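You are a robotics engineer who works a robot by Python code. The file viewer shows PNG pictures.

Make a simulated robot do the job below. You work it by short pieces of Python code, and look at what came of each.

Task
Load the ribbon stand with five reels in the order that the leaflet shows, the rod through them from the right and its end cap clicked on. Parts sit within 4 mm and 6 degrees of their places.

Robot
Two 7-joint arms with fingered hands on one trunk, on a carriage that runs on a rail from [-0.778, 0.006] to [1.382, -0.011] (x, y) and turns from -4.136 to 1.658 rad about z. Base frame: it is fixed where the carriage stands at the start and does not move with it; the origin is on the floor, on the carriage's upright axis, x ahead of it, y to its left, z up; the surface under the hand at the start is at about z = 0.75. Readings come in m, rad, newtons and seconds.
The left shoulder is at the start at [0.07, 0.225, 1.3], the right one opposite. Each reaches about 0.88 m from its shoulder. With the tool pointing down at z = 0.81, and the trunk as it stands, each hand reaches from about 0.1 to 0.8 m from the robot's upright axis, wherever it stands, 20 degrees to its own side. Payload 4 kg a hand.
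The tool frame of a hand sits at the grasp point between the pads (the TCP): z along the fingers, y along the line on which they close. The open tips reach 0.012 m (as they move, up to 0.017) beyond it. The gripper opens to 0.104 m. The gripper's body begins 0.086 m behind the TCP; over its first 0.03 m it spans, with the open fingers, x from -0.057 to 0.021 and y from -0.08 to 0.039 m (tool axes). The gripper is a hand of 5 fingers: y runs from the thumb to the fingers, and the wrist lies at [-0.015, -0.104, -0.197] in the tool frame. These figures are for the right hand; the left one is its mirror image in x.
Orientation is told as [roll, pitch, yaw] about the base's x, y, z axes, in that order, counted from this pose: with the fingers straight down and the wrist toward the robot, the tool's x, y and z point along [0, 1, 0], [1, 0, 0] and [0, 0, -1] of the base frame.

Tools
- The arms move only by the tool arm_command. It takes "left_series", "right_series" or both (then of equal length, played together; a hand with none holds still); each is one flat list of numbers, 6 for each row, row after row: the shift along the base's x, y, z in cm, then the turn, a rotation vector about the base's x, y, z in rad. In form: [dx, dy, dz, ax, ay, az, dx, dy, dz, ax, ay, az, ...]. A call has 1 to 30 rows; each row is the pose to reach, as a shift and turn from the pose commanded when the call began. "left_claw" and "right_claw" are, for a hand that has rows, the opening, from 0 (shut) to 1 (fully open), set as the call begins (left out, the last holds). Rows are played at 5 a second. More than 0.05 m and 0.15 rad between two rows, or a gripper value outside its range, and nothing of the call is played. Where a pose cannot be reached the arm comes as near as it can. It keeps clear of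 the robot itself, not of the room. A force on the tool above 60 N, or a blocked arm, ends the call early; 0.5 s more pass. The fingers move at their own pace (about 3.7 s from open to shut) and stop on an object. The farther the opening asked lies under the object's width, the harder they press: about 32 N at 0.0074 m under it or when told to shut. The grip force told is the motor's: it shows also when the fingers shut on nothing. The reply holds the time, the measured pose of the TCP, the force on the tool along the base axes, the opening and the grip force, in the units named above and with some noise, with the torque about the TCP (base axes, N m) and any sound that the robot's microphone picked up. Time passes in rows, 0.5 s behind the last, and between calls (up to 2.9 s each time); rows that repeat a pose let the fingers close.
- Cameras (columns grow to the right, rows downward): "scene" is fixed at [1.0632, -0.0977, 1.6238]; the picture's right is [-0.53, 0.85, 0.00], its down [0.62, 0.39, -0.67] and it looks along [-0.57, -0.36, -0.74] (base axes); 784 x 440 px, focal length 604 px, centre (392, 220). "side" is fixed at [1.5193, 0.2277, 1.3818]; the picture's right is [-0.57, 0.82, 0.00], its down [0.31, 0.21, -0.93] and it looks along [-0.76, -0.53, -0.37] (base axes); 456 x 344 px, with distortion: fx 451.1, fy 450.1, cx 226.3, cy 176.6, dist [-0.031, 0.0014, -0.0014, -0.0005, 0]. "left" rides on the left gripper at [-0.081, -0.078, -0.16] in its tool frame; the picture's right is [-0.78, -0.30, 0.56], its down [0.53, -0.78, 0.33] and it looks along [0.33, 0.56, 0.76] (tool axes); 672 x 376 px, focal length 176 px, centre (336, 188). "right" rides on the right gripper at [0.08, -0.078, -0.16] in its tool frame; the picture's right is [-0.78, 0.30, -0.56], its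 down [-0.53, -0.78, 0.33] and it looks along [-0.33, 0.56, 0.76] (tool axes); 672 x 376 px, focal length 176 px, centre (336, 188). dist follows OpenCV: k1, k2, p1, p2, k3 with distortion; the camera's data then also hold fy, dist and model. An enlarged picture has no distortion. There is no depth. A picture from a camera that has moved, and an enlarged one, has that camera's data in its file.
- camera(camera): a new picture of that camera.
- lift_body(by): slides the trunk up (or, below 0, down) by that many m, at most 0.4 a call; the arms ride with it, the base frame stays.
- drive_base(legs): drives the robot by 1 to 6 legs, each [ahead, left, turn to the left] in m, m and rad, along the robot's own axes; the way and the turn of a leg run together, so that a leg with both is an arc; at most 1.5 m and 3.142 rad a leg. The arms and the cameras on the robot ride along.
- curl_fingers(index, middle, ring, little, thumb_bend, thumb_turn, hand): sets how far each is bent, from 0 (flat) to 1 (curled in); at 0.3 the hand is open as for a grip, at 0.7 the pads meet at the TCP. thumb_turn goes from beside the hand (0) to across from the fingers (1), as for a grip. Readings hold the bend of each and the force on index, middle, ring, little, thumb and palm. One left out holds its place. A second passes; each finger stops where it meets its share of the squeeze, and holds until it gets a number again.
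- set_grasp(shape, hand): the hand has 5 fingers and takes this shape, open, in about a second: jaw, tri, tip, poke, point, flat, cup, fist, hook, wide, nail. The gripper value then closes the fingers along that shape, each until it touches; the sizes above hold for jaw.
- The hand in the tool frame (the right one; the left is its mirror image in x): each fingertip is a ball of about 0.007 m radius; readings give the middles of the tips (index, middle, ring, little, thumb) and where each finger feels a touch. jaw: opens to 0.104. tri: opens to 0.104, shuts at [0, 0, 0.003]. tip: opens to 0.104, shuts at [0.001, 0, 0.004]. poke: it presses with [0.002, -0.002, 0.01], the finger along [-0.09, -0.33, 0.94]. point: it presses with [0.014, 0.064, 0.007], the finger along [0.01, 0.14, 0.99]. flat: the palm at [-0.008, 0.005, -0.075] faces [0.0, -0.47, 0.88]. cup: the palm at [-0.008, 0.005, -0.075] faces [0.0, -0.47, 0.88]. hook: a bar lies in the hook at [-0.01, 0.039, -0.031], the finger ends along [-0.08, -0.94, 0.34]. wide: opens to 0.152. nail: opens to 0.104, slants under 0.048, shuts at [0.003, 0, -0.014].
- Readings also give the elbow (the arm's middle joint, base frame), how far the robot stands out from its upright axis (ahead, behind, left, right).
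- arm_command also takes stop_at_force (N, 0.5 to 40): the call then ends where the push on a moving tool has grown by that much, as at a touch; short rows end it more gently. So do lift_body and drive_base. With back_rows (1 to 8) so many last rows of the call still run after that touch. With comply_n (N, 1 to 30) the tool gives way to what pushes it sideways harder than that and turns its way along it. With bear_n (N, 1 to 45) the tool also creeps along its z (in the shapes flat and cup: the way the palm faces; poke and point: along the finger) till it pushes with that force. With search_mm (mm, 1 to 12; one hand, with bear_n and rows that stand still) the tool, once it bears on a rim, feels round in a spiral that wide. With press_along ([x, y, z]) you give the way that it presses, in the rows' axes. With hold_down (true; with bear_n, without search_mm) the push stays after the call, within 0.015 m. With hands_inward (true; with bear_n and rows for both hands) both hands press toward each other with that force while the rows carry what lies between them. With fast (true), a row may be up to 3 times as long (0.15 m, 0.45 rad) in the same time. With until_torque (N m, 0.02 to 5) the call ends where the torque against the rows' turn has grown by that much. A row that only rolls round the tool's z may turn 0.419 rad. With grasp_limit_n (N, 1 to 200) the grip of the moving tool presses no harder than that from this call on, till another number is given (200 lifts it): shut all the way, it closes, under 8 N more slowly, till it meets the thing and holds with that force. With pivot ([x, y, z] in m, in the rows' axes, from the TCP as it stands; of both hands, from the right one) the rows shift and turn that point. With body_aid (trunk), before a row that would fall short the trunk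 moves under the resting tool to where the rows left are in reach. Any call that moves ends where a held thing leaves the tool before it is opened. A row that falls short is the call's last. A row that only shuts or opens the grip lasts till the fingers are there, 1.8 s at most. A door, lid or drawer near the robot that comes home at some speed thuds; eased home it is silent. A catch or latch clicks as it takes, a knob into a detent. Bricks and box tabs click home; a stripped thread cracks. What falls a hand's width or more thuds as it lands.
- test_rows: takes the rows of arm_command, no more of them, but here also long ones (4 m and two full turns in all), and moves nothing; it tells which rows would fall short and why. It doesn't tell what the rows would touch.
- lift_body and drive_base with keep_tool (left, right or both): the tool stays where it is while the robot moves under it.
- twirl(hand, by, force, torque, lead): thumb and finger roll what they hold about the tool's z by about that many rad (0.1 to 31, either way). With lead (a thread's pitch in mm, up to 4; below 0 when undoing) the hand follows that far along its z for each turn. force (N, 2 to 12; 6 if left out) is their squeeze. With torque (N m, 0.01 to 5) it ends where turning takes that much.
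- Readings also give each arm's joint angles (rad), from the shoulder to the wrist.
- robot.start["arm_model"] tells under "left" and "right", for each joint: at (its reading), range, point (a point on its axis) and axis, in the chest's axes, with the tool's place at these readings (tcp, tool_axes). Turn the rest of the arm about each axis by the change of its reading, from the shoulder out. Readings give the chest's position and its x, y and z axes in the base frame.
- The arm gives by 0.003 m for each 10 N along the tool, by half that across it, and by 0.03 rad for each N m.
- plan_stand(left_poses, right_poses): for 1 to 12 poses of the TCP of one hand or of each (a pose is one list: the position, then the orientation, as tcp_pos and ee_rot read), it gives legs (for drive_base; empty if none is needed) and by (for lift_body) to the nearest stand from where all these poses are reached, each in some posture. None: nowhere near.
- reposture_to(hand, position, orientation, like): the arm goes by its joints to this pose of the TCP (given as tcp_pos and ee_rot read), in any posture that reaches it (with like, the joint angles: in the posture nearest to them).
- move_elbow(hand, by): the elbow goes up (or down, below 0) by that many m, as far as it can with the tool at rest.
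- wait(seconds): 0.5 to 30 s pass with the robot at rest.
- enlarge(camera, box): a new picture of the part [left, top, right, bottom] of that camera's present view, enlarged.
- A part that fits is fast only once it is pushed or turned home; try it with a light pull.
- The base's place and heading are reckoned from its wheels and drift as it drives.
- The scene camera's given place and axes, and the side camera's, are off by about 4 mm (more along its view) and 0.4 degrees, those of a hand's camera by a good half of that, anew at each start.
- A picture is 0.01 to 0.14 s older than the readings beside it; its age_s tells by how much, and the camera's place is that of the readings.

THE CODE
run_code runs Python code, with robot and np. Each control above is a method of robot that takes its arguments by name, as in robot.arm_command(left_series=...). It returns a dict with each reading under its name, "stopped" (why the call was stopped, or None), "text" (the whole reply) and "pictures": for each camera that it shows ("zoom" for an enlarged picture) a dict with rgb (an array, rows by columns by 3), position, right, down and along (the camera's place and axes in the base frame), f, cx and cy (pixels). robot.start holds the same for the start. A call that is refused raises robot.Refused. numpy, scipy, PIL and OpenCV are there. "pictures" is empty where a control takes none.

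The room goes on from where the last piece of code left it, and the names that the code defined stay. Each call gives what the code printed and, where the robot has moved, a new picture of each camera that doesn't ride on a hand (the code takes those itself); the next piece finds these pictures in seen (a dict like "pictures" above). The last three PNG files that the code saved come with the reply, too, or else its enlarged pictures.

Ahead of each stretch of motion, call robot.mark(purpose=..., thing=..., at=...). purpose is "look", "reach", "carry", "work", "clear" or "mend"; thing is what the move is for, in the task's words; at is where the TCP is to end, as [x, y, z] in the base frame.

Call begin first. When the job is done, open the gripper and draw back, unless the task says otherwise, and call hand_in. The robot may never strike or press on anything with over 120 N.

Request:
begin()

```text
The code runs in /workdir/runs/start0.
time: 0.0
left_tcp_pos: [0.6239, -0.0298, 1.1686]
left_ee_rot: [0.0, 0.0, -0.002]
left_force: [0.1, 0.0, 0.0]
left_moment: [0.04, -0.01, 0.01]
left_width: 0.1034
left_grip_force: 0.0
left_shape: jaw
left_bend: [0.3, 0.3, 0.3, 0.3, 0.3, 0.97]
left_finger forces: [0.0, 0.0, 0.1, 0.1, 0.0, 0.0]
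left_fingertips: [[-0.0062, 0.0574, 0.0029], [0.011, 0.0597, 0.0047], [0.0284, 0.0602, -0.0004], [0.0428, 0.0571, -0.019], [0.0003, -0.0586, 0.0016]]
left_joint angles: [1.813, 0.222, -1.705, 1.482, -1.953, 1.326, -1.806]
left_elbow: [0.3975, 0.2806, 1.3787]
right_tcp_pos: [0.2837, -0.4157, 1.0324]
right_ee_rot: [0.0, 0.0, -0.001]
right_force: [-0.7, -0.3, 0.5]
right_moment: [0.01, 0.01, 0.03]
right_width: 0.1038
right_grip_force: 0.1
right_shape: jaw
right_bend: [0.3, 0.3, 0.3, 0.3, 0.3, 0.97]
right_finger forces: [0.0, 0.0, 0.1, 0.1, 0.0, 0.0]
right_fingertips: [[0.0068, 0.0582, 0.0033], [-0.0106, 0.0594, 0.0039], [-0.0279, 0.0591, 0.0003], [-0.0428, 0.0564, -0.0191], [-0.0005, -0.0591, 0.0017]]
right_joint angles: [-0.719, 0.562, 0.96, 2.51, 1.061, -1.429, 0.021]
right_elbow: [-0.1068, -0.4182, 1.0825]
trunk travel left (down, up): [-0.795, 0.145]
robot x, y, heading: [0.0015, 0.0005, -0.002]
stands out: [1.603, 0.999, 0.346, 0.497]
chest position: [0.0, 0.0004, 1.3004]
chest axes: [[1.0, 0.0, 0.0], [0.0, 1.0, 0.0], [0.0, 0.0, 1.0]]
at 0 s; pictures: scene, side
```

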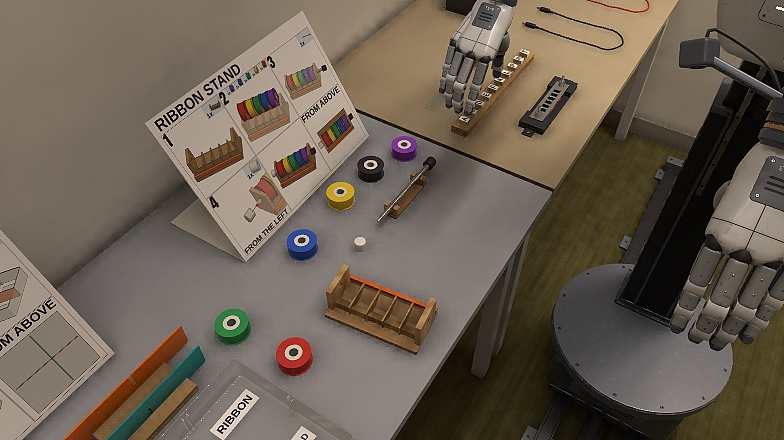

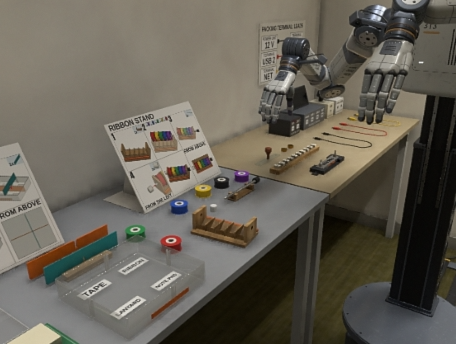

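```python
from PIL import Image
import json
print(robot.start.keys())
print({k:v for k,v in robot.start.items() if k not in ('pictures','text')})
def Z(cam,box,name):
    r=robot.enlarge(camera=cam,box=box)
    p=r['pictures']['zoom']
    Image.fromarray(p['rgb']).save(name)
    print(name,p['rgb'].shape,{k:v for k,v in p.items() if k!='rgb'})
    return p
z1=Z('scene',[135,0,385,270],'z1.png')
z2=Z('scene',[215,45,305,145],'z2.png')
z3=Z('scene',[200,130,330,260],'z3.png')
```

```text
dict_keys(['stopped', 'text', 'time', 'left_tcp_pos', 'left_ee_rot', 'left_force', 'left_moment', 'left_width', 'left_grip_force', 'left_shape', 'left_bend', 'left_finger forces', 'left_fingertips', 'left_joint angles', 'left_elbow', 'right_tcp_pos', 'right_ee_rot', 'right_force', 'right_moment', 'right_width', 'right_grip_force', 'right_shape', 'right_bend', 'right_finger forces', 'right_fingertips', 'right_joint angles', 'right_elbow', 'trunk travel left (down, up)', 'robot x, y, heading', 'stands out', 'chest position', 'chest axes', 'pictures', 'arm_model'])
{'stopped': None, 'time': 0.0, 'left_tcp_pos': [0.6239, -0.0298, 1.1686], 'left_ee_rot': [0.0, 0.0, -0.002], 'left_force': [0.1, 0.0, 0.0], 'left_moment': [0.04, -0.01, 0.01], 'left_width': 0.1034, 'left_grip_force': 0.0, 'left_shape': 'jaw', 'left_bend': [0.3, 0.3, 0.3, 0.3, 0.3, 0.97], 'left_finger forces': [0.0, 0.0, 0.1, 0.1, 0.0, 0.0], 'left_fingertips': [[-0.0062, 0.0574, 0.0029], [0.011, 0.0597, 0.0047], [0.0284, 0.0602, -0.0004], [0.0428, 0.0571, -0.019], [0.0003, -0.0586, 0.0016]], 'left_joint angles': [1.813, 0.222, -1.705, 1.482, -1.953, 1.326, -1.806], 'left_elbow': [0.3975, 0.2806, 1.3787], 'right_tcp_pos': [0.2837, -0.4157, 1.0324], 'right_ee_rot': [0.0, 0.0, -0.001], 'right_force': [-0.7, -0.3, 0.5], 'right_moment':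 [0.01, 0.01, 0.03], 'right_width': 0.1038, 'right_grip_force': 0.1, 'right_shape': 'jaw', 'right_bend': [0.3, 0.3, 0.3, 0.3, 0.3, 0.97], 'right_finger forces': [0.0, 0.0, 0.1, 0.1, 0.0, 0.0], 'right_fingertips': [[0.0068, 0.0582, 0.0033], [-0.0106, 0.0594, 0.0039], [-0.0279, 0.0591, 0.0003], [-0.0428, 0.0564, -0.0191], [-0.0005, -0.0591, 0.0017]], 'right_joint angles': [-0.719, 0.562, 0.96, 2.51, 1.061, -1.429, 0.021], 'right_elbow': [-0.1068, -0.4182, 1.0825], 'trunk travel left (down, up)': [-0.795, 0.145], 'robot x, y, heading': [0.0015, 0.0005, -0.002], 'stands out': [1.603, 0.999, 0.346, 0.497], 'chest position': [0.0, 0.0004, 1.3004], 'chest axes': [[1.0, 0.0, 0.0], [0.0, 1.0, 0.0], [0.0, 0.0, 1.0]], 'arm_model': {'left': {'at': [1.8141, 0.22148, -1.70554, 1.48161, -1.9532, 1.32697, -1.80642], 'range': [[-1.15192, 2.96706], [-0.40143, 2.56563], [-2.56563, 2.56563], [0.03491, 2.51327], [-2.86234, 2.86234], [-2.00713, 2.00713], [-3.00197, 3.00197]], 'point': [[0.07, 0.155, 0.0], [0.07, 0.225, 0.0], [0.1666, 0.2474, 0.024], [0.3968, 0.2803, 0.0783], [0.4487, 0.1898, 0.0773], [0.5198, -0.0154, 0.065], [0.5529, -0.0154, 0.0211]], 'axis': [[0.0, -1.0, 0.0], [-0.2408, 0.0, 0.9706], [-0.9469, -0.2196, -0.235], [0.21, 0.1311, -0.9689], [-0.3269, 0.9433, 0.0567], [0.7765, 0.2339, 0.5851], [-0.6016, -0.0006, 0.7988]], 'slides': [False, False, False, False, False, False, False], 'tcp': [0.6242, -0.0303, -0.1323], 'tool_axes': [[-0.0008, 1.0, 0.0001], [1.0, 0.0008, -0.0002], [-0.0002, 0.0001, -1.0]]}, 'right': {'at': [-0.71942, 0.562, 0.95923, 2.50996, 1.06029, -1.42977, 0.02129], 'range': [[-1.15192, 2.96706], [-0.40143, 2.56563], [-2.56563, 2.56563], [0.03491, 2.51327], [-2.86234, 2.86234], [-2.00713, 2.00713], [-3.00197, 3.00197]], 'point': [[0.07, -0.155, 0.0], [0.07, -0.225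, 0.0], [0.0131, -0.2794, -0.0649], [-0.1052, -0.42, -0.2174], [-0.0106, -0.4354, -0.1762], [0.1797, -0.4308, -0.0708], [0.2128, -0.4308, -0.1147]], 'axis': [[0.0, -1.0, 0.0], [-0.7522, 0.0, 0.659], [-0.5576, -0.5328, -0.6365], [-0.4143, -0.4858, 0.7696], [0.8748, 0.0209, 0.4841], [0.0168, -0.9998, 0.0128], [0.6024, -0.0001, -0.7982]], 'slides': [False, False, False, False, False, False, False], 'tcp': [0.2843, -0.4158, -0.268], 'tool_axes': [[0.0002, 1.0, 0.0001], [1.0, -0.0002, 0.0008], [0.0008, 0.0001, -1.0]]}}}
z1.png (440, 784, 3) {'position': array([ 1.0632, -0.0977,  1.6238]), 'right': array([-0.5332,  0.846 ,  0.    ]), 'down': array([ 0.625 ,  0.3939, -0.674 ]), 'along': array([-0.5702, -0.3594, -0.7388]), 'f': 985.0, 'cx': 607.1, 'cy': 358.5, 'age_s': 0.046}
z2.png (440, 784, 3) {'position': array([ 1.0632, -0.0977,  1.6238]), 'right': array([-0.5332,  0.846 ,  0.    ]), 'down': array([ 0.625 ,  0.3939, -0.674 ]), 'along': array([-0.5702, -0.3594, -0.7388]), 'f': 2659.6, 'cx': 972.8, 'cy': 770.0, 'age_s': 0.046}
z3.png (440, 784, 3) {'position': array([ 1.0632, -0.0977,  1.6238]), 'right': array([-0.5332,  0.846 ,  0.    ]), 'down': array([ 0.625 ,  0.3939, -0.674 ]), 'along': array([-0.5702, -0.3594, -0.7388]), 'f': 2045.8, 'cx': 821.8, 'cy': 304.6, 'age_s': 0.046}
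at 0 s; pictures: z1.png, z2.png, z3.png
```

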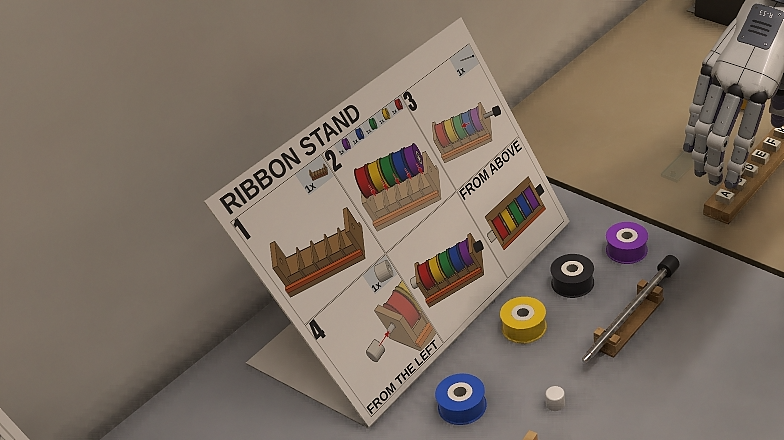

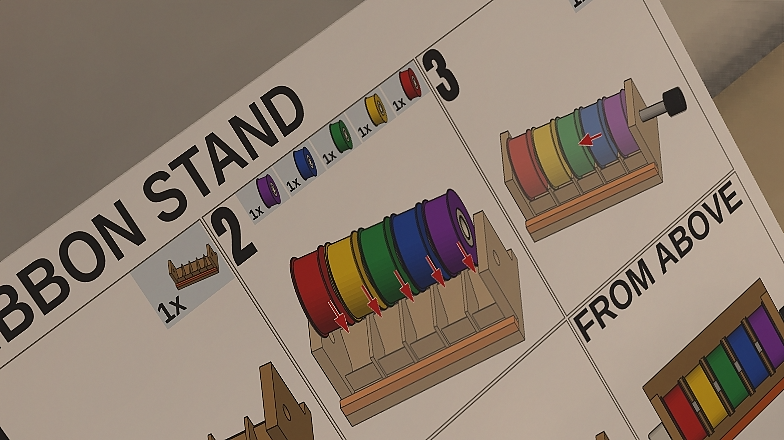

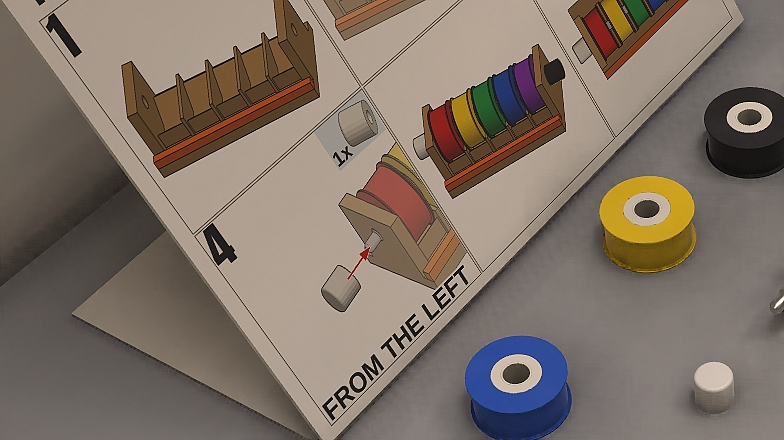

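```python
z4=Z('scene',[315,255,445,360],'z4.png')
z5=Z('scene',[340,140,450,260],'z5.png')
z6=Z('side',[150,160,280,260],'z6.png')
```

```text
z4.png (440, 784, 3) {'position': array([ 1.0632, -0.0977,  1.6238]), 'right': array([-0.5332,  0.846 ,  0.    ]), 'down': array([ 0.625 ,  0.3939, -0.674 ]), 'along': array([-0.5702, -0.3594, -0.7388]), 'f': 2532.9, 'cx': 442.3, 'cy': -146.7, 'age_s': 0.046}
z5.png (440, 784, 3) {'position': array([ 1.0632, -0.0977,  1.6238]), 'right': array([-0.5332,  0.846 ,  0.    ]), 'down': array([ 0.625 ,  0.3939, -0.674 ]), 'along': array([-0.5702, -0.3594, -0.7388]), 'f': 2216.3, 'cx': 381.0, 'cy': 293.3, 'age_s': 0.046}
z6.png (347, 456, 3) {'position': array([1.5193, 0.2277, 1.3818]), 'right': array([-0.5665,  0.824 ,  0.    ]), 'down': array([ 0.3071,  0.2111, -0.928 ]), 'along': array([-0.7647, -0.5257, -0.3726]), 'f': 1556.7, 'cx': 266.9, 'cy': 57.4, 'age_s': 0.037}
at 0 s; pictures: z4.png, z5.png, z6.png
```

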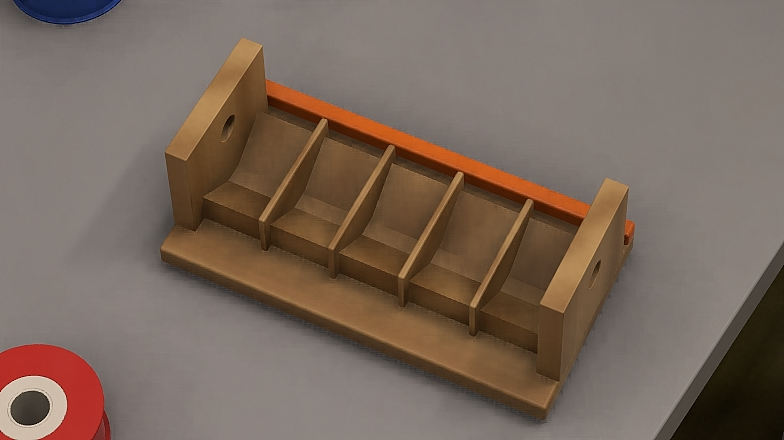

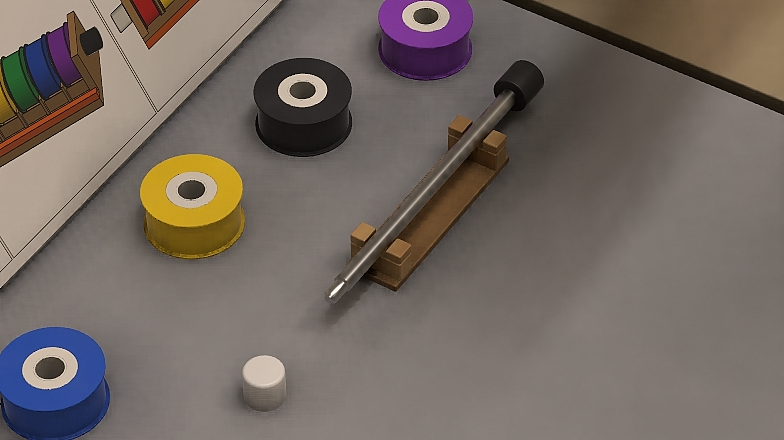

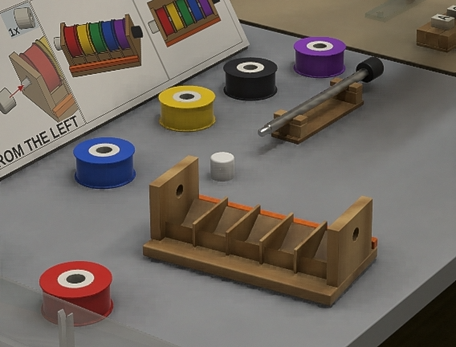

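```python
import cv2
def ray(p,u,v):
    d=np.array(p['along'])+np.array(p['right'])*(u-p['cx'])/p['f']+np.array(p['down'])*(v-p['cy'])/p.get('fy',p['f'])
    return np.array(p['position']),d/np.linalg.norm(d)
def onz(p,u,v,z):
    o,d=ray(p,u,v); return o+d*(z-o[2])/d[2]
def proj(p,X):
    X=np.atleast_2d(np.array(X,float))-np.array(p['position'])
    zc=X@np.array(p['along'])
    return np.stack([p['cx']+p['f']*(X@np.array(p['right']))/zc,p['cy']+p.get('fy',p['f'])*(X@np.array(p['down']))/zc],1)
def tri(*obs):
    A=np.zeros((3,3));b=np.zeros(3);L=[]
    for p,u,v in obs:
        o,d=ray(p,u,v);M=np.eye(3)-np.outer(d,d);A+=M;b+=M@o;L.append((o,M))
    X=np.linalg.solve(A,b)
    return X,[float(np.linalg.norm(M@(X-o))) for o,M in L]
np.set_printoptions(precision=4,suppress=True,linewidth=160)
for n,a,b in [('purple',(z5,425,16),(z6,319.5,45.5)),('black',(z5,302,90),(z6,250,66)),('yellow',(z5,191,189),(z6,186.5,97)),('blue',(z5,50,367),(z6,103.5,149.5)),('red',(z4,29,408),(z6,75.5,278)),('cap',(z5,264,371),(z6,222.5,157.5)),('holeR',(z4,228,128),(z6,180,190)),('holeL',(z4,596,274),(z6,356,234)),('tip',(z5,331,298),(z6,261,132))]:
    print(n,tri(a,b))
def Z(cam,box,name,scale=1,q=False):
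    r=robot.enlarge(camera=cam,box=box)
    p=r['pictures']['zoom']
    im=Image.fromarray(p['rgb'])
    if scale!=1: im=im.resize((im.width*scale,im.height*scale),Image.BICUBIC)
    im.save(name)
    if not q: print(name,p['rgb'].shape,{k:v for k,v in p.items() if k in('f','cx','cy')})
    return p
s1=Z('side',[186,198,262,255],'s1.png',2)
s2=Z('side',[190,163,266,220],'s2.png',2)
s3=Z('side',[118,195,194,255],'s3.png',2)
```

```text
purple (array([ 0.2031, -0.6088,  0.7698]), [0.00029881770759593144, 0.00029881770759585696])
black (array([ 0.2977, -0.6333,  0.7721]), [6.740490715668439e-05, 6.74049071569235e-05])
yellow (array([ 0.3938, -0.6425,  0.7691]), [0.0003471855240896562, 0.0003471855240895488])
blue (array([ 0.5376, -0.6279,  0.7712]), [0.0009783041733743586, 0.00097830417337448])
red (array([ 0.731 , -0.4935,  0.7722]), [0.0009216774318072381, 0.0009216774318072622])
cap (array([ 0.4763, -0.5384,  0.7633]), [0.0003265757470514856, 0.0003265757470516356])
holeR (array([ 0.5943, -0.4963,  0.791 ]), [0.0004029163320022842, 0.0004029163320025107])
holeL (array([ 0.5741, -0.3358,  0.7893]), [0.0001454167950347547, 0.00014541679503457606])
tip (array([ 0.4204, -0.534 ,  0.7691]), [0.00035594971879269045, 0.00035594971879252397])
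s1.png (347, 456, 3) {'f': 2701.6, 'cx': 241.5, 'cy': -126.6}
s2.png (347, 456, 3) {'f': 2704.4, 'cx': 217.5, 'cy': 83.6}
s3.png (347, 456, 3) {'f': 2590.2, 'cx': 632.5, 'cy': -106.2}
at 0 s; pictures: s1.png, s2.png, s3.png
```

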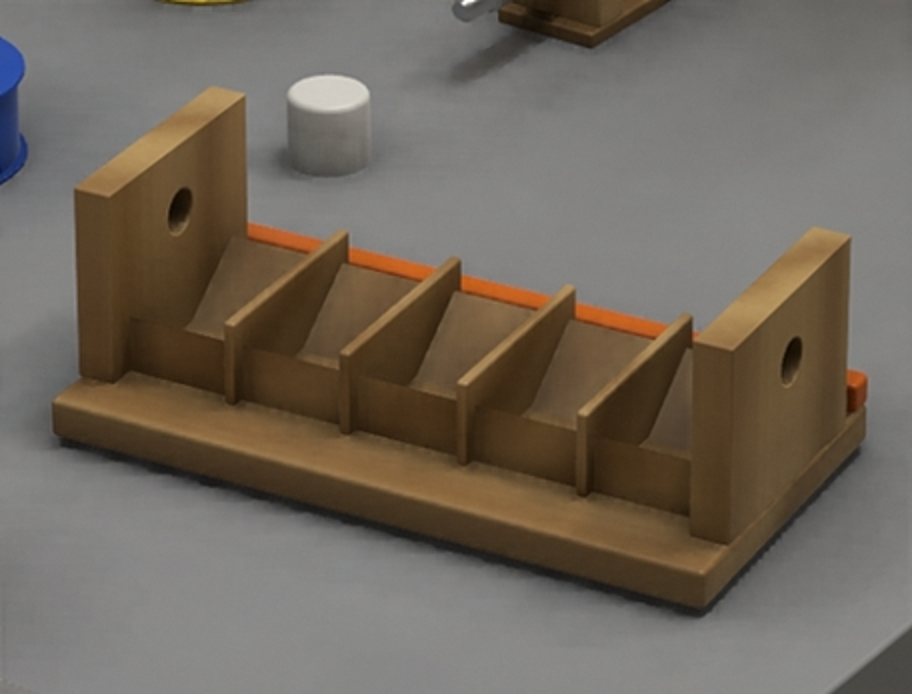

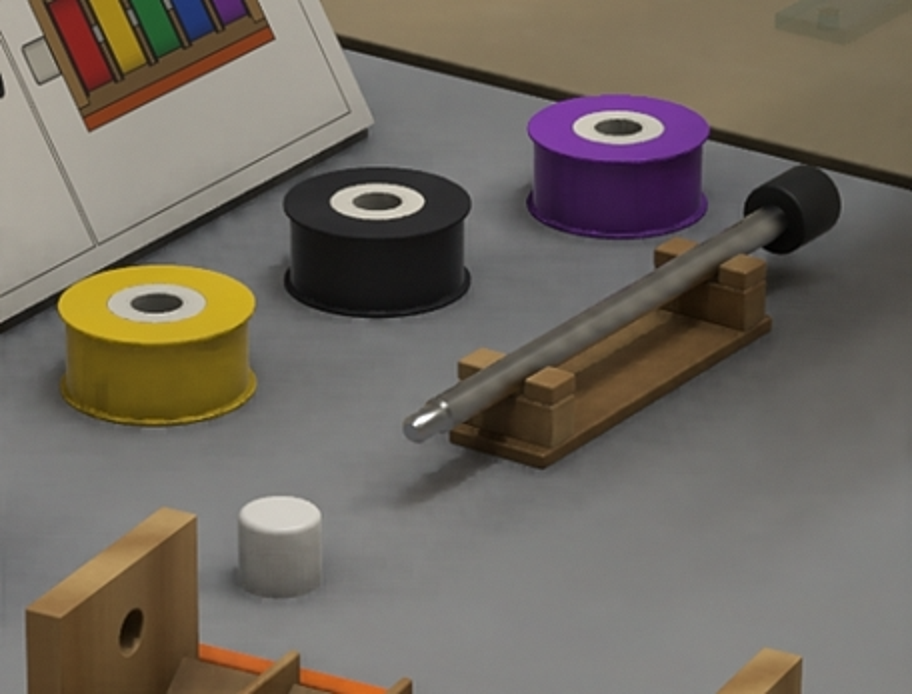

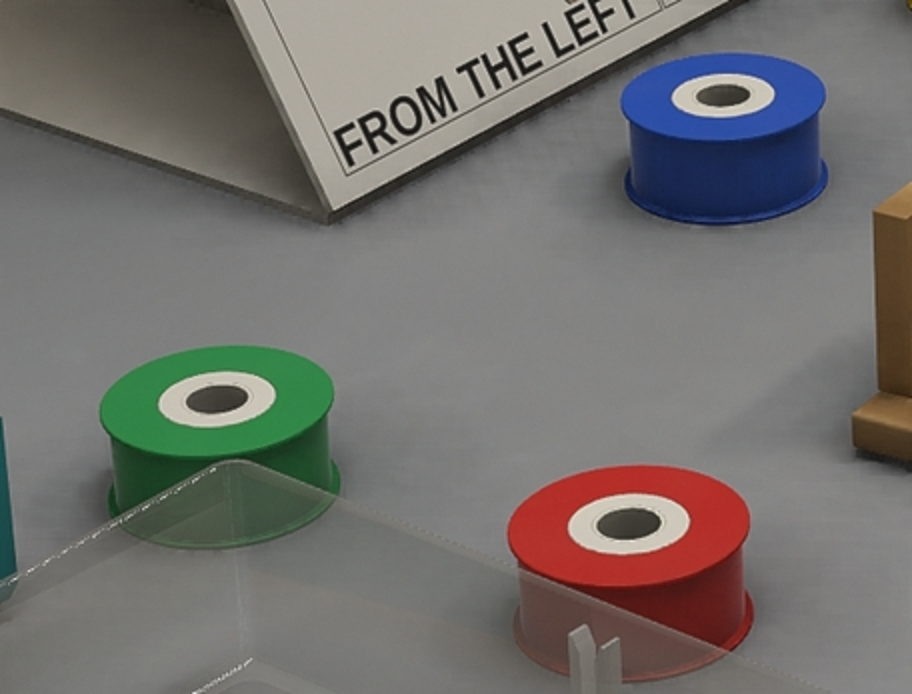

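```python
c1=Z('scene',[316,260,446,357],'c1.png',2)
c2=Z('scene',[200,305,330,378],'c2.png',2)
c3=Z('scene',[320,153,450,226],'c3.png',2)
```

```text
c1.png (440, 784, 3) {'f': 2741.8, 'cx': 441.9, 'cy': -181.4}
c2.png (440, 784, 3) {'f': 3643.2, 'cx': 1157.5, 'cy': -512.3}
c3.png (440, 784, 3) {'f': 3643.2, 'cx': 434.2, 'cy': 403.8}
at 0 s; pictures: c1.png, c2.png, c3.png
```

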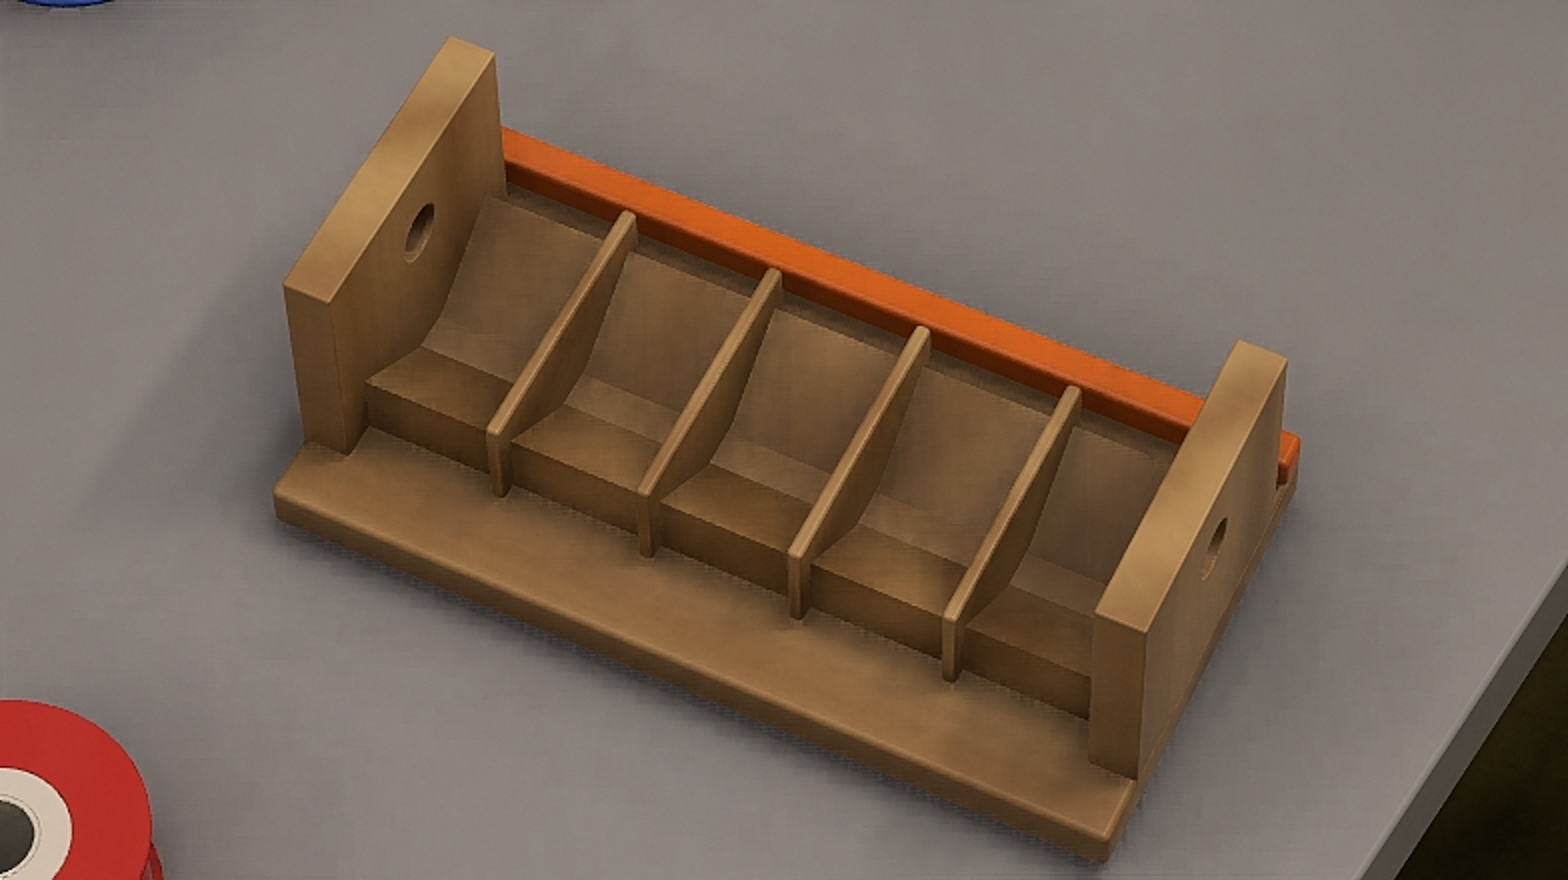

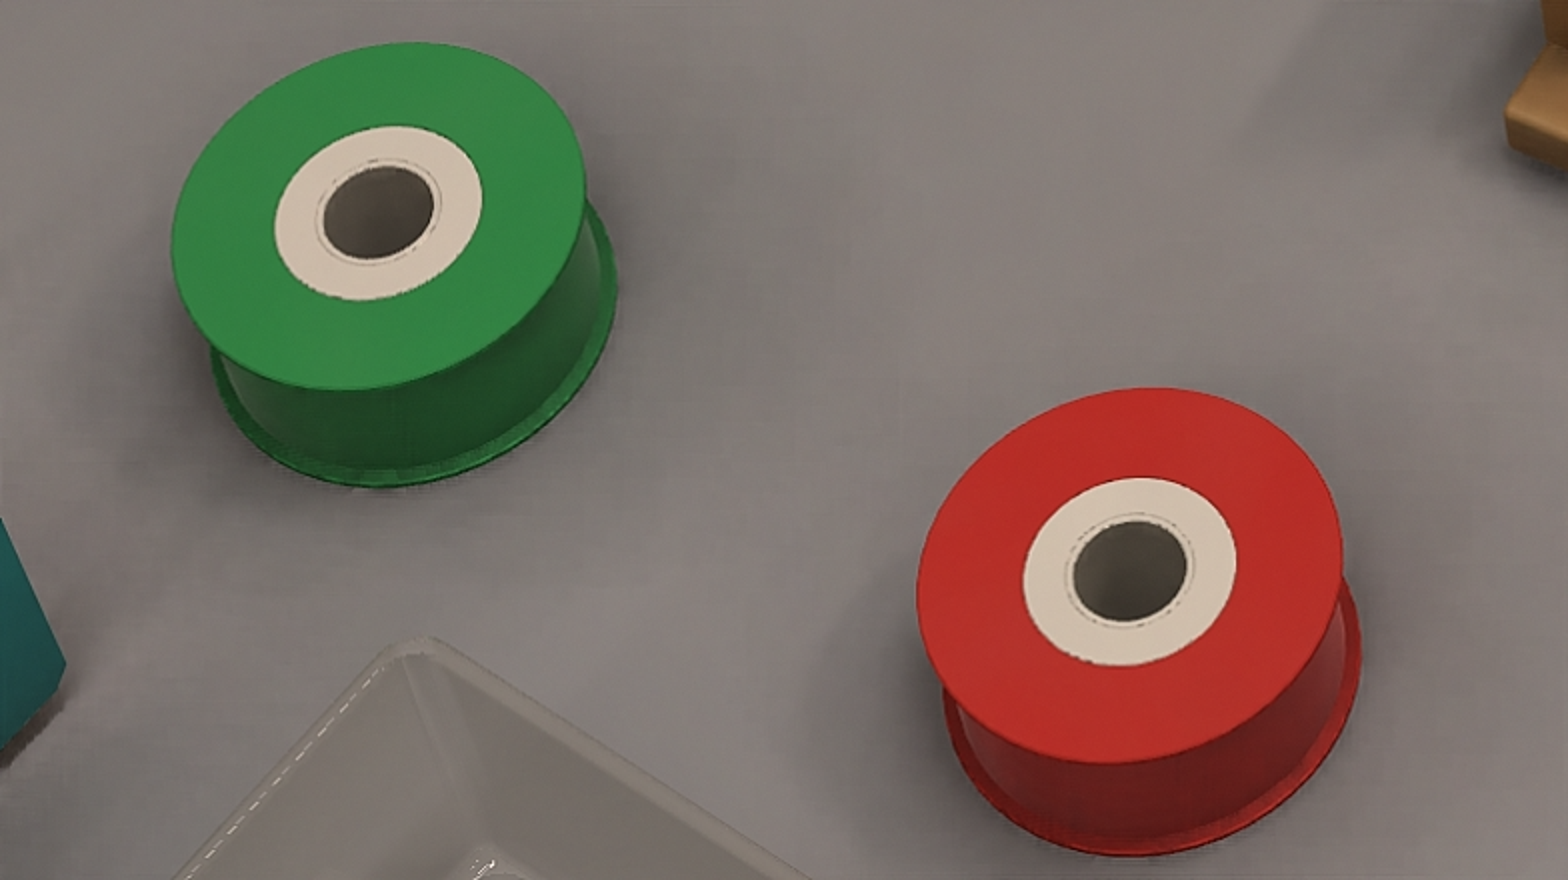

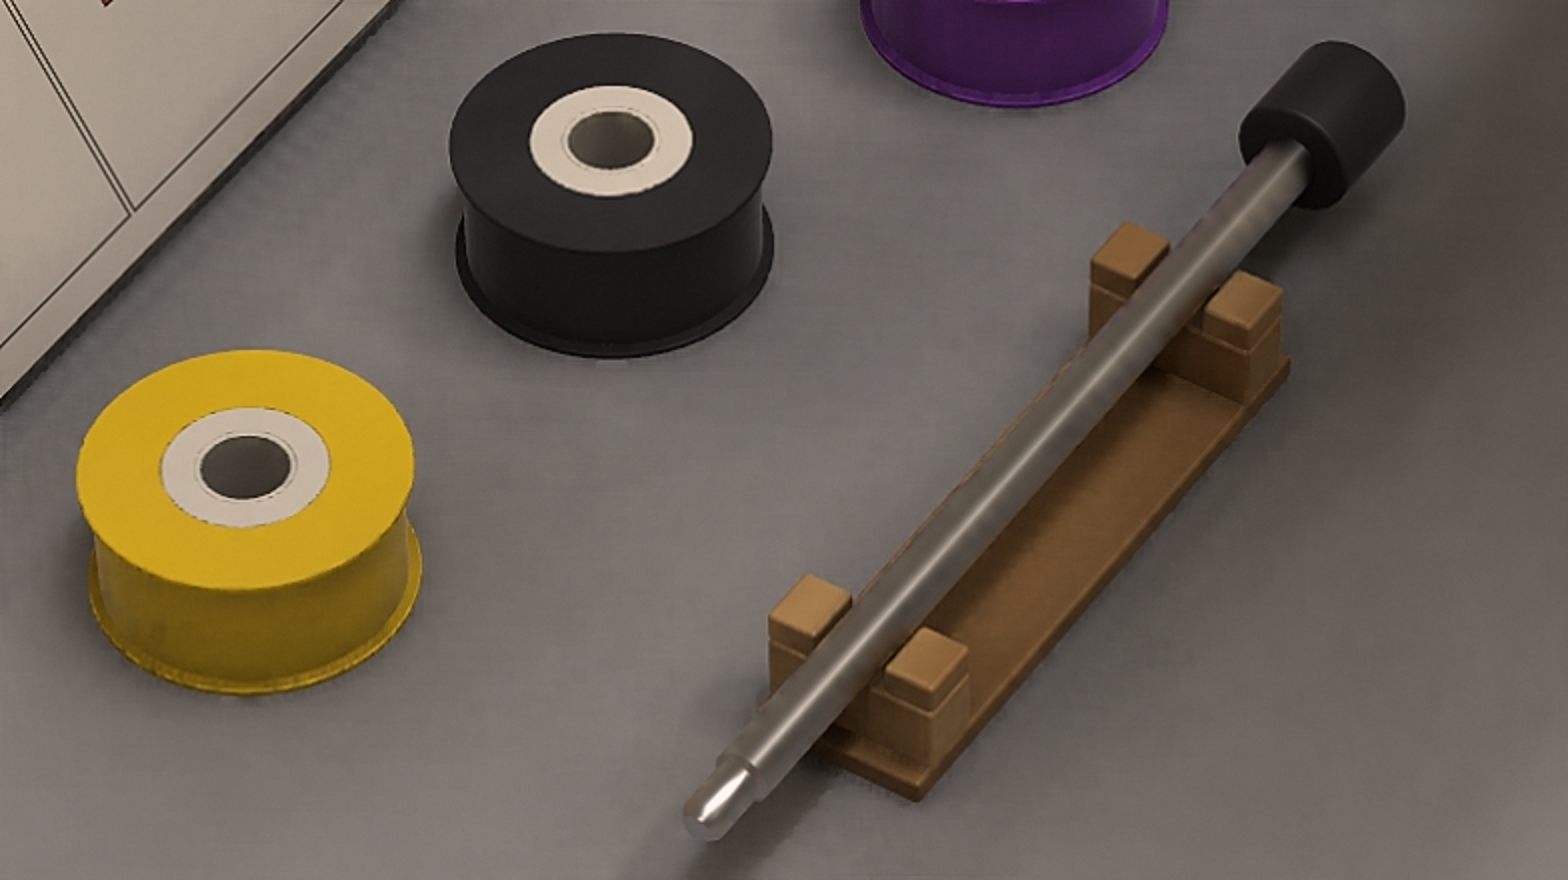

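```python
P={'Rbo':((284,286),(75,188)),'Rbi':((329,303),(108,196)),'Rfo':((451,37),(212,86)),'Rfi':((495,54),(245,94)),
'Lbi':((1096,613),(694,341)),'Lbo':((1146,633),(733,351)),'Lfi':((1240,340),(814,227)),'Lfo':((1288,359),(851,236)),
'Rbi0':((346,455),(113,382)),'Lbo0':((1137,780),(727,543)),
'd1b':((493,432),(230,323)),'d2b':((644,493),(345,353)),'d3b':((797,555),(463,383)),'d4b':((951,617),(583,413)),
'd1f':((628,213),(343,232)),'d2f':((774,270),(455,259)),'d3f':((922,328),(570,287)),'d4f':((1073,388),(687,316)),
'baseLb':((1106,838),(705,575)),'baseLb0':((1105,864),(704,606)),'baseRb':((274,491),(52,404)),'hR':((420,232),(180,211)),'hL':((1214,549),(791,362)),
'rampb':((366,382),(129,318)),'rampf':((490,197),(232,237)),'orangeLf':((1299,436),(866,374))}
S={}
for k,(a,b) in P.items():
    S[k],e=tri((c1,a[0]/2,a[1]/2),(s1,b[0]/2,b[1]/2)); 
ctr=np.mean([S[k] for k in ['Rbo','Rbi','Rfo','Rfi','Lbi','Lbo','Lfi','Lfo']],0)
ax=np.mean([S[k] for k in ['Lbi','Lbo','Lfi','Lfo']],0)-np.mean([S[k] for k in ['Rbo','Rbi','Rfo','Rfi']],0)
print(ctr,ax,np.degrees(np.arctan2(ax[1],ax[0])))
ax[2]=0;ax/=np.linalg.norm(ax); bk=np.cross(ax,[0,0,1])
for k in S: print(k,S[k],'local(back,left,z) mm',np.round(1000*np.array([(S[k]-ctr)@bk,(S[k]-ctr)@ax,S[k][2]-ctr[2]]),1))
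for n,a,b in [('green',(c2,379,213),(s3,217,399)),('red',(c2,1130,571),(s3,629,523)),('yellow',(c3,245,467),(s2,157,302)),('black',(c3,611,140),(s2,377,201)),('tip',(c3,703,820),(s2,415,430)),('restcorner',(c3,918,800),(s2,543,468)),('headc',(c3,1287,160),(s2,772,222)),('shoulder',(c3,743,778),(s2,445,412))]:
    print(n,tri((a[0],a[1]/2,a[2]/2),(b[0],b[1]/2,b[2]/2)))
for pts in [[(917,590),(1343,555)],[(1150,388),(1105,763)],[(1074,575),(1187,567)]]:
    print(np.linalg.norm(onz(c2,pts[0][0]/2,pts[0][1]/2,.771)-onz(c2,pts[1][0]/2,pts[1][1]/2,.771)))
r=robot.camera(camera='right');pr0=r['pictures']['right'];Image.fromarray(pr0['rgb']).resize((1344,752),Image.BICUBIC).save('r.png')
r=robot.camera(camera='left');pl0=r['pictures']['left'];Image.fromarray(pl0['rgb']).resize((1344,752),Image.BICUBIC).save('l.png')
print({k:v for k,v in pr0.items() if k!='rgb'})
```

```text
[ 0.5847 -0.4211  0.8072] [-0.0201  0.1606 -0.0011] 97.11865804443254
Rbo [ 0.627  -0.5022  0.8079] local(back,left,z) mm [ 31.9 -85.7   0.7]
Rbi [ 0.6257 -0.4932  0.8078] local(back,left,z) mm [ 31.8 -76.6   0.6]
Rfo [ 0.5637 -0.5097  0.8077] local(back,left,z) mm [-31.8 -85.3   0.5]
Rfi [ 0.5625 -0.5004  0.8076] local(back,left,z) mm [-31.8 -76.    0.4]
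Lbi [ 0.607  -0.3419  0.8068] local(back,left,z) mm [31.9 75.9 -0.4]
Lbo [ 0.6056 -0.3325  0.8065] local(back,left,z) mm [31.7 85.3 -0.7]
Lfi [ 0.5436 -0.3491  0.8067] local(back,left,z) mm [-31.9  76.5  -0.5]
Lfo [ 0.5425 -0.3398  0.8066] local(back,left,z) mm [-31.8  86.   -0.6]
Rbi0 [ 0.6252 -0.494   0.7576] local(back,left,z) mm [ 31.1 -77.3 -49.6]
Lbo0 [ 0.6056 -0.3328  0.7573] local(back,left,z) mm [ 31.7  85.1 -49.9]
d1b [ 0.6176 -0.4642  0.7792] local(back,left,z) mm [ 27.3 -46.8 -28. ]
d2b [ 0.6136 -0.4334  0.7788] local(back,left,z) mm [ 27.2 -15.8 -28.4]
d3b [ 0.6098 -0.4026  0.7787] local(back,left,z) mm [ 27.2  15.3 -28.5]
d4b [ 0.6059 -0.372   0.7786] local(back,left,z) mm [ 27.1  46.1 -28.6]
d1f [ 0.5622 -0.4715  0.7779] local(back,left,z) mm [-28.6 -47.2 -29.3]
d2f [ 0.5585 -0.4407  0.7779] local(back,left,z) mm [-28.5 -16.2 -29.3]
d3f [ 0.5547 -0.4099  0.7777] local(back,left,z) mm [-28.4  14.8 -29.5]
d4f [ 0.551  -0.379   0.7776] local(back,left,z) mm [-28.2  45.9 -29.6]
baseLb [ 0.6172 -0.3318  0.7549] local(back,left,z) mm [ 43.3  84.6 -52.3]
baseLb0 [ 0.6181 -0.3313  0.7475] local(back,left,z) mm [ 44.2  85.  -59.7]
baseRb [ 0.6377 -0.5024  0.7547] local(back,left,z) mm [ 42.5 -87.2 -52.5]
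hR [ 0.5935 -0.4972  0.7893] local(back,left,z) mm [ -0.7 -76.6 -17.9]
hL [ 0.574  -0.3363  0.7886] local(back,left,z) mm [ -0.1  85.5 -18.7]
rampb [ 0.6171 -0.4946  0.7712] local(back,left,z) mm [ 23.  -76.9 -36. ]
rampf [ 0.5698 -0.4993  0.7717] local(back,left,z) mm [-24.5 -75.7 -35.6]
orangeLf [ 0.5292 -0.3423  0.7635] local(back,left,z) mm [-45.3  85.1 -43.7]
green (array([ 0.7421, -0.6154,  0.7718]), [0.0013912012236891762, 0.0013912012236889438])
red (array([ 0.7306, -0.4934,  0.7717]), [0.0010569318040526876, 0.0010569318040526997])
yellow (array([ 0.3956, -0.6407,  0.771 ]), [0.00026296878673219364, 0.00026296878673213027])
black (array([ 0.2958, -0.6342,  0.77  ]), [0.00016467520880553244, 0.00016467520880544419])
tip (array([ 0.4181, -0.5357,  0.7667]), [0.00022860866162440247, 0.00022860866162447224])
restcorner (array([ 0.3789, -0.5197,  0.7444]), [0.00018618749301710323, 0.00018618749301728982])
headc (array([ 0.2327, -0.535 ,  0.765 ]), [0.00022884405089613225, 0.00022884405089605172])
shoulder (array([ 0.4084, -0.5334,  0.769 ]), [0.0005703731791289496, 0.0005703731791289352])
0.05591327455028014
0.055835589756173185
0.014838069651314076
{'position': array([ 0.2065, -0.3359,  1.1918]), 'right': array([ 0.294 , -0.7768,  0.5569]), 'down': array([-0.7764, -0.5338, -0.3348]), 'along': array([ 0.5574, -0.3339, -0.7601]), 'f': 176.1, 'cx': 336.0, 'cy': 188.0, 'age_s': 0.047}
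at 0 s; pictures: r.png, l.png
```

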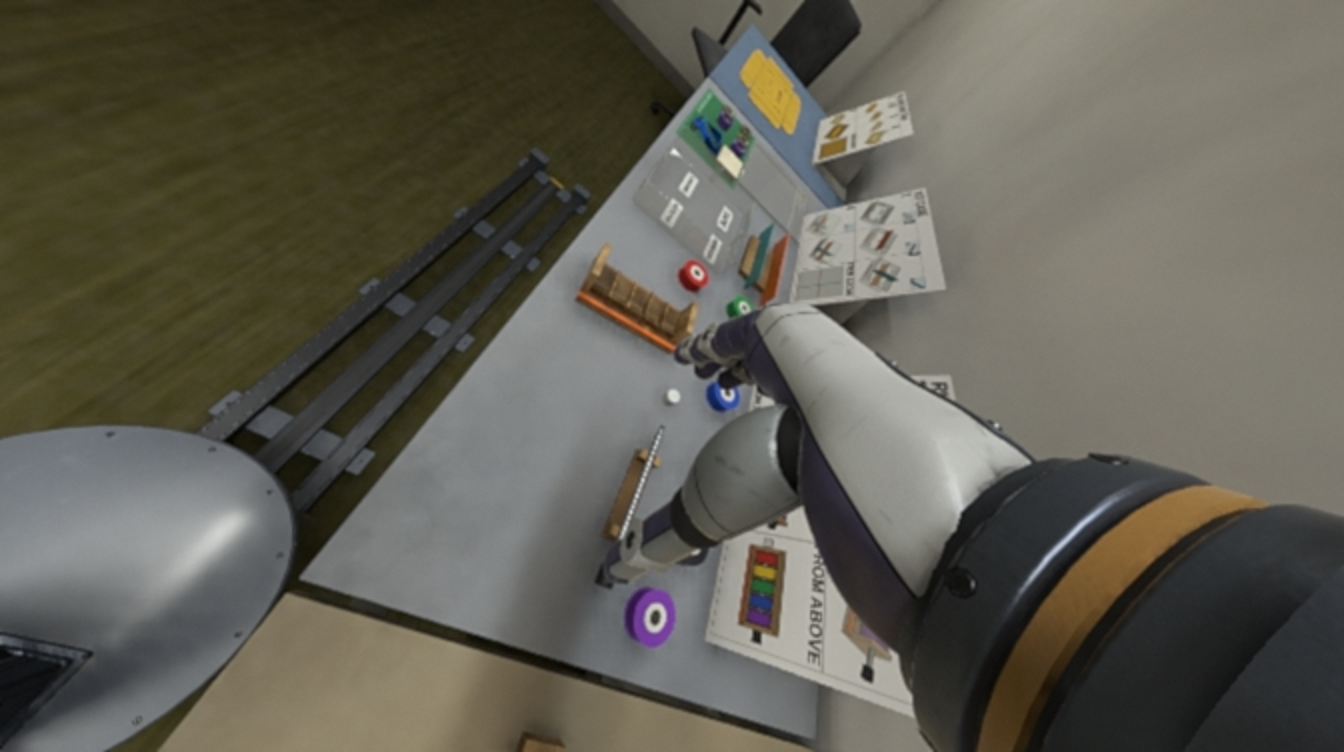

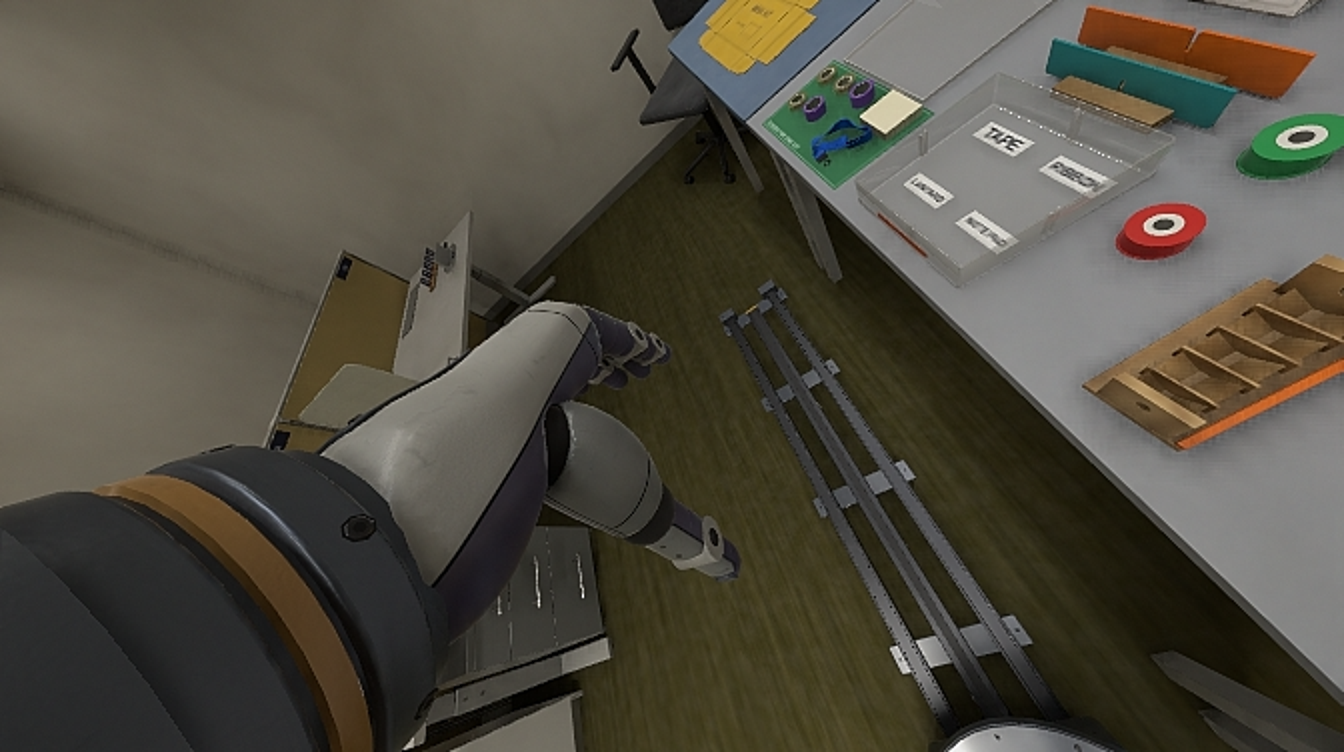

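```python
h1=Z('side',[340,0,440,135],'h1.png',2)
h2=Z('scene',[400,0,560,125],'h2.png',2)
h3=Z('side',[245,30,335,130],'h3.png',2)
sc0=robot.start['pictures']['scene'];sd0=robot.start['pictures']['side']
for n,uv in [('leaf near corner',(246,261)),('leaf far corner',(369,137)),('leaf foot',(171,222)),('edge1',(553,190)),('edge2',(394,437)),('box corner',(235,360))]:
    print(n,onz(sc0,*uv,0.746))
print(tri((sc0,146,123),(sd0,104,125)),tri((sc0,303,11),(sd0,189,102)),tri((sc0,246,261),(sd0,145,213)))
print('boxcorner top',tri((c2,415/2,640/2),(s3,233/2,460/2)))
print(tri((z3,333,437),(s3,331/2,212/2)))
```

```text
h1.png (347, 456, 3) {'f': 1142.3, 'cx': -139.9, 'cy': 452.4}
h2.png (440, 784, 3) {'f': 2127.6, 'cx': 82.2, 'cy': 774.4}
h3.png (347, 456, 3) {'f': 1552.8, 'cx': 7.7, 'cy': 507.6}
leaf near corner [ 0.6168 -0.6986  0.746 ]
leaf far corner [ 0.1997 -0.7031  0.746 ]
leaf foot [ 0.6212 -0.8883  0.746 ]
edge1 [ 0.1382 -0.2888  0.746 ]
edge2 [ 0.7521 -0.2903  0.746 ]
box corner [ 0.7818 -0.5763  0.746 ]
(array([ 0.6245, -0.8414,  1.0132]), [0.0010052581910508199, 0.001005258191050881]) (array([ 0.1974, -0.855 ,  1.0055]), [0.0010542169156858704, 0.0010542169156859582]) (array([ 0.6202, -0.6964,  0.7512]), [0.001580228709337535, 0.001580228709337379])
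boxcorner top (array([ 0.7985, -0.5503,  0.8016]), [0.001550246120039454, 0.0015502461200394835])
(array([ 0.6126, -0.7027,  0.7444]), [0.0029307669304530193, 0.00293076693045289])
at 0 s; pictures: h1.png, h2.png, h3.png
```

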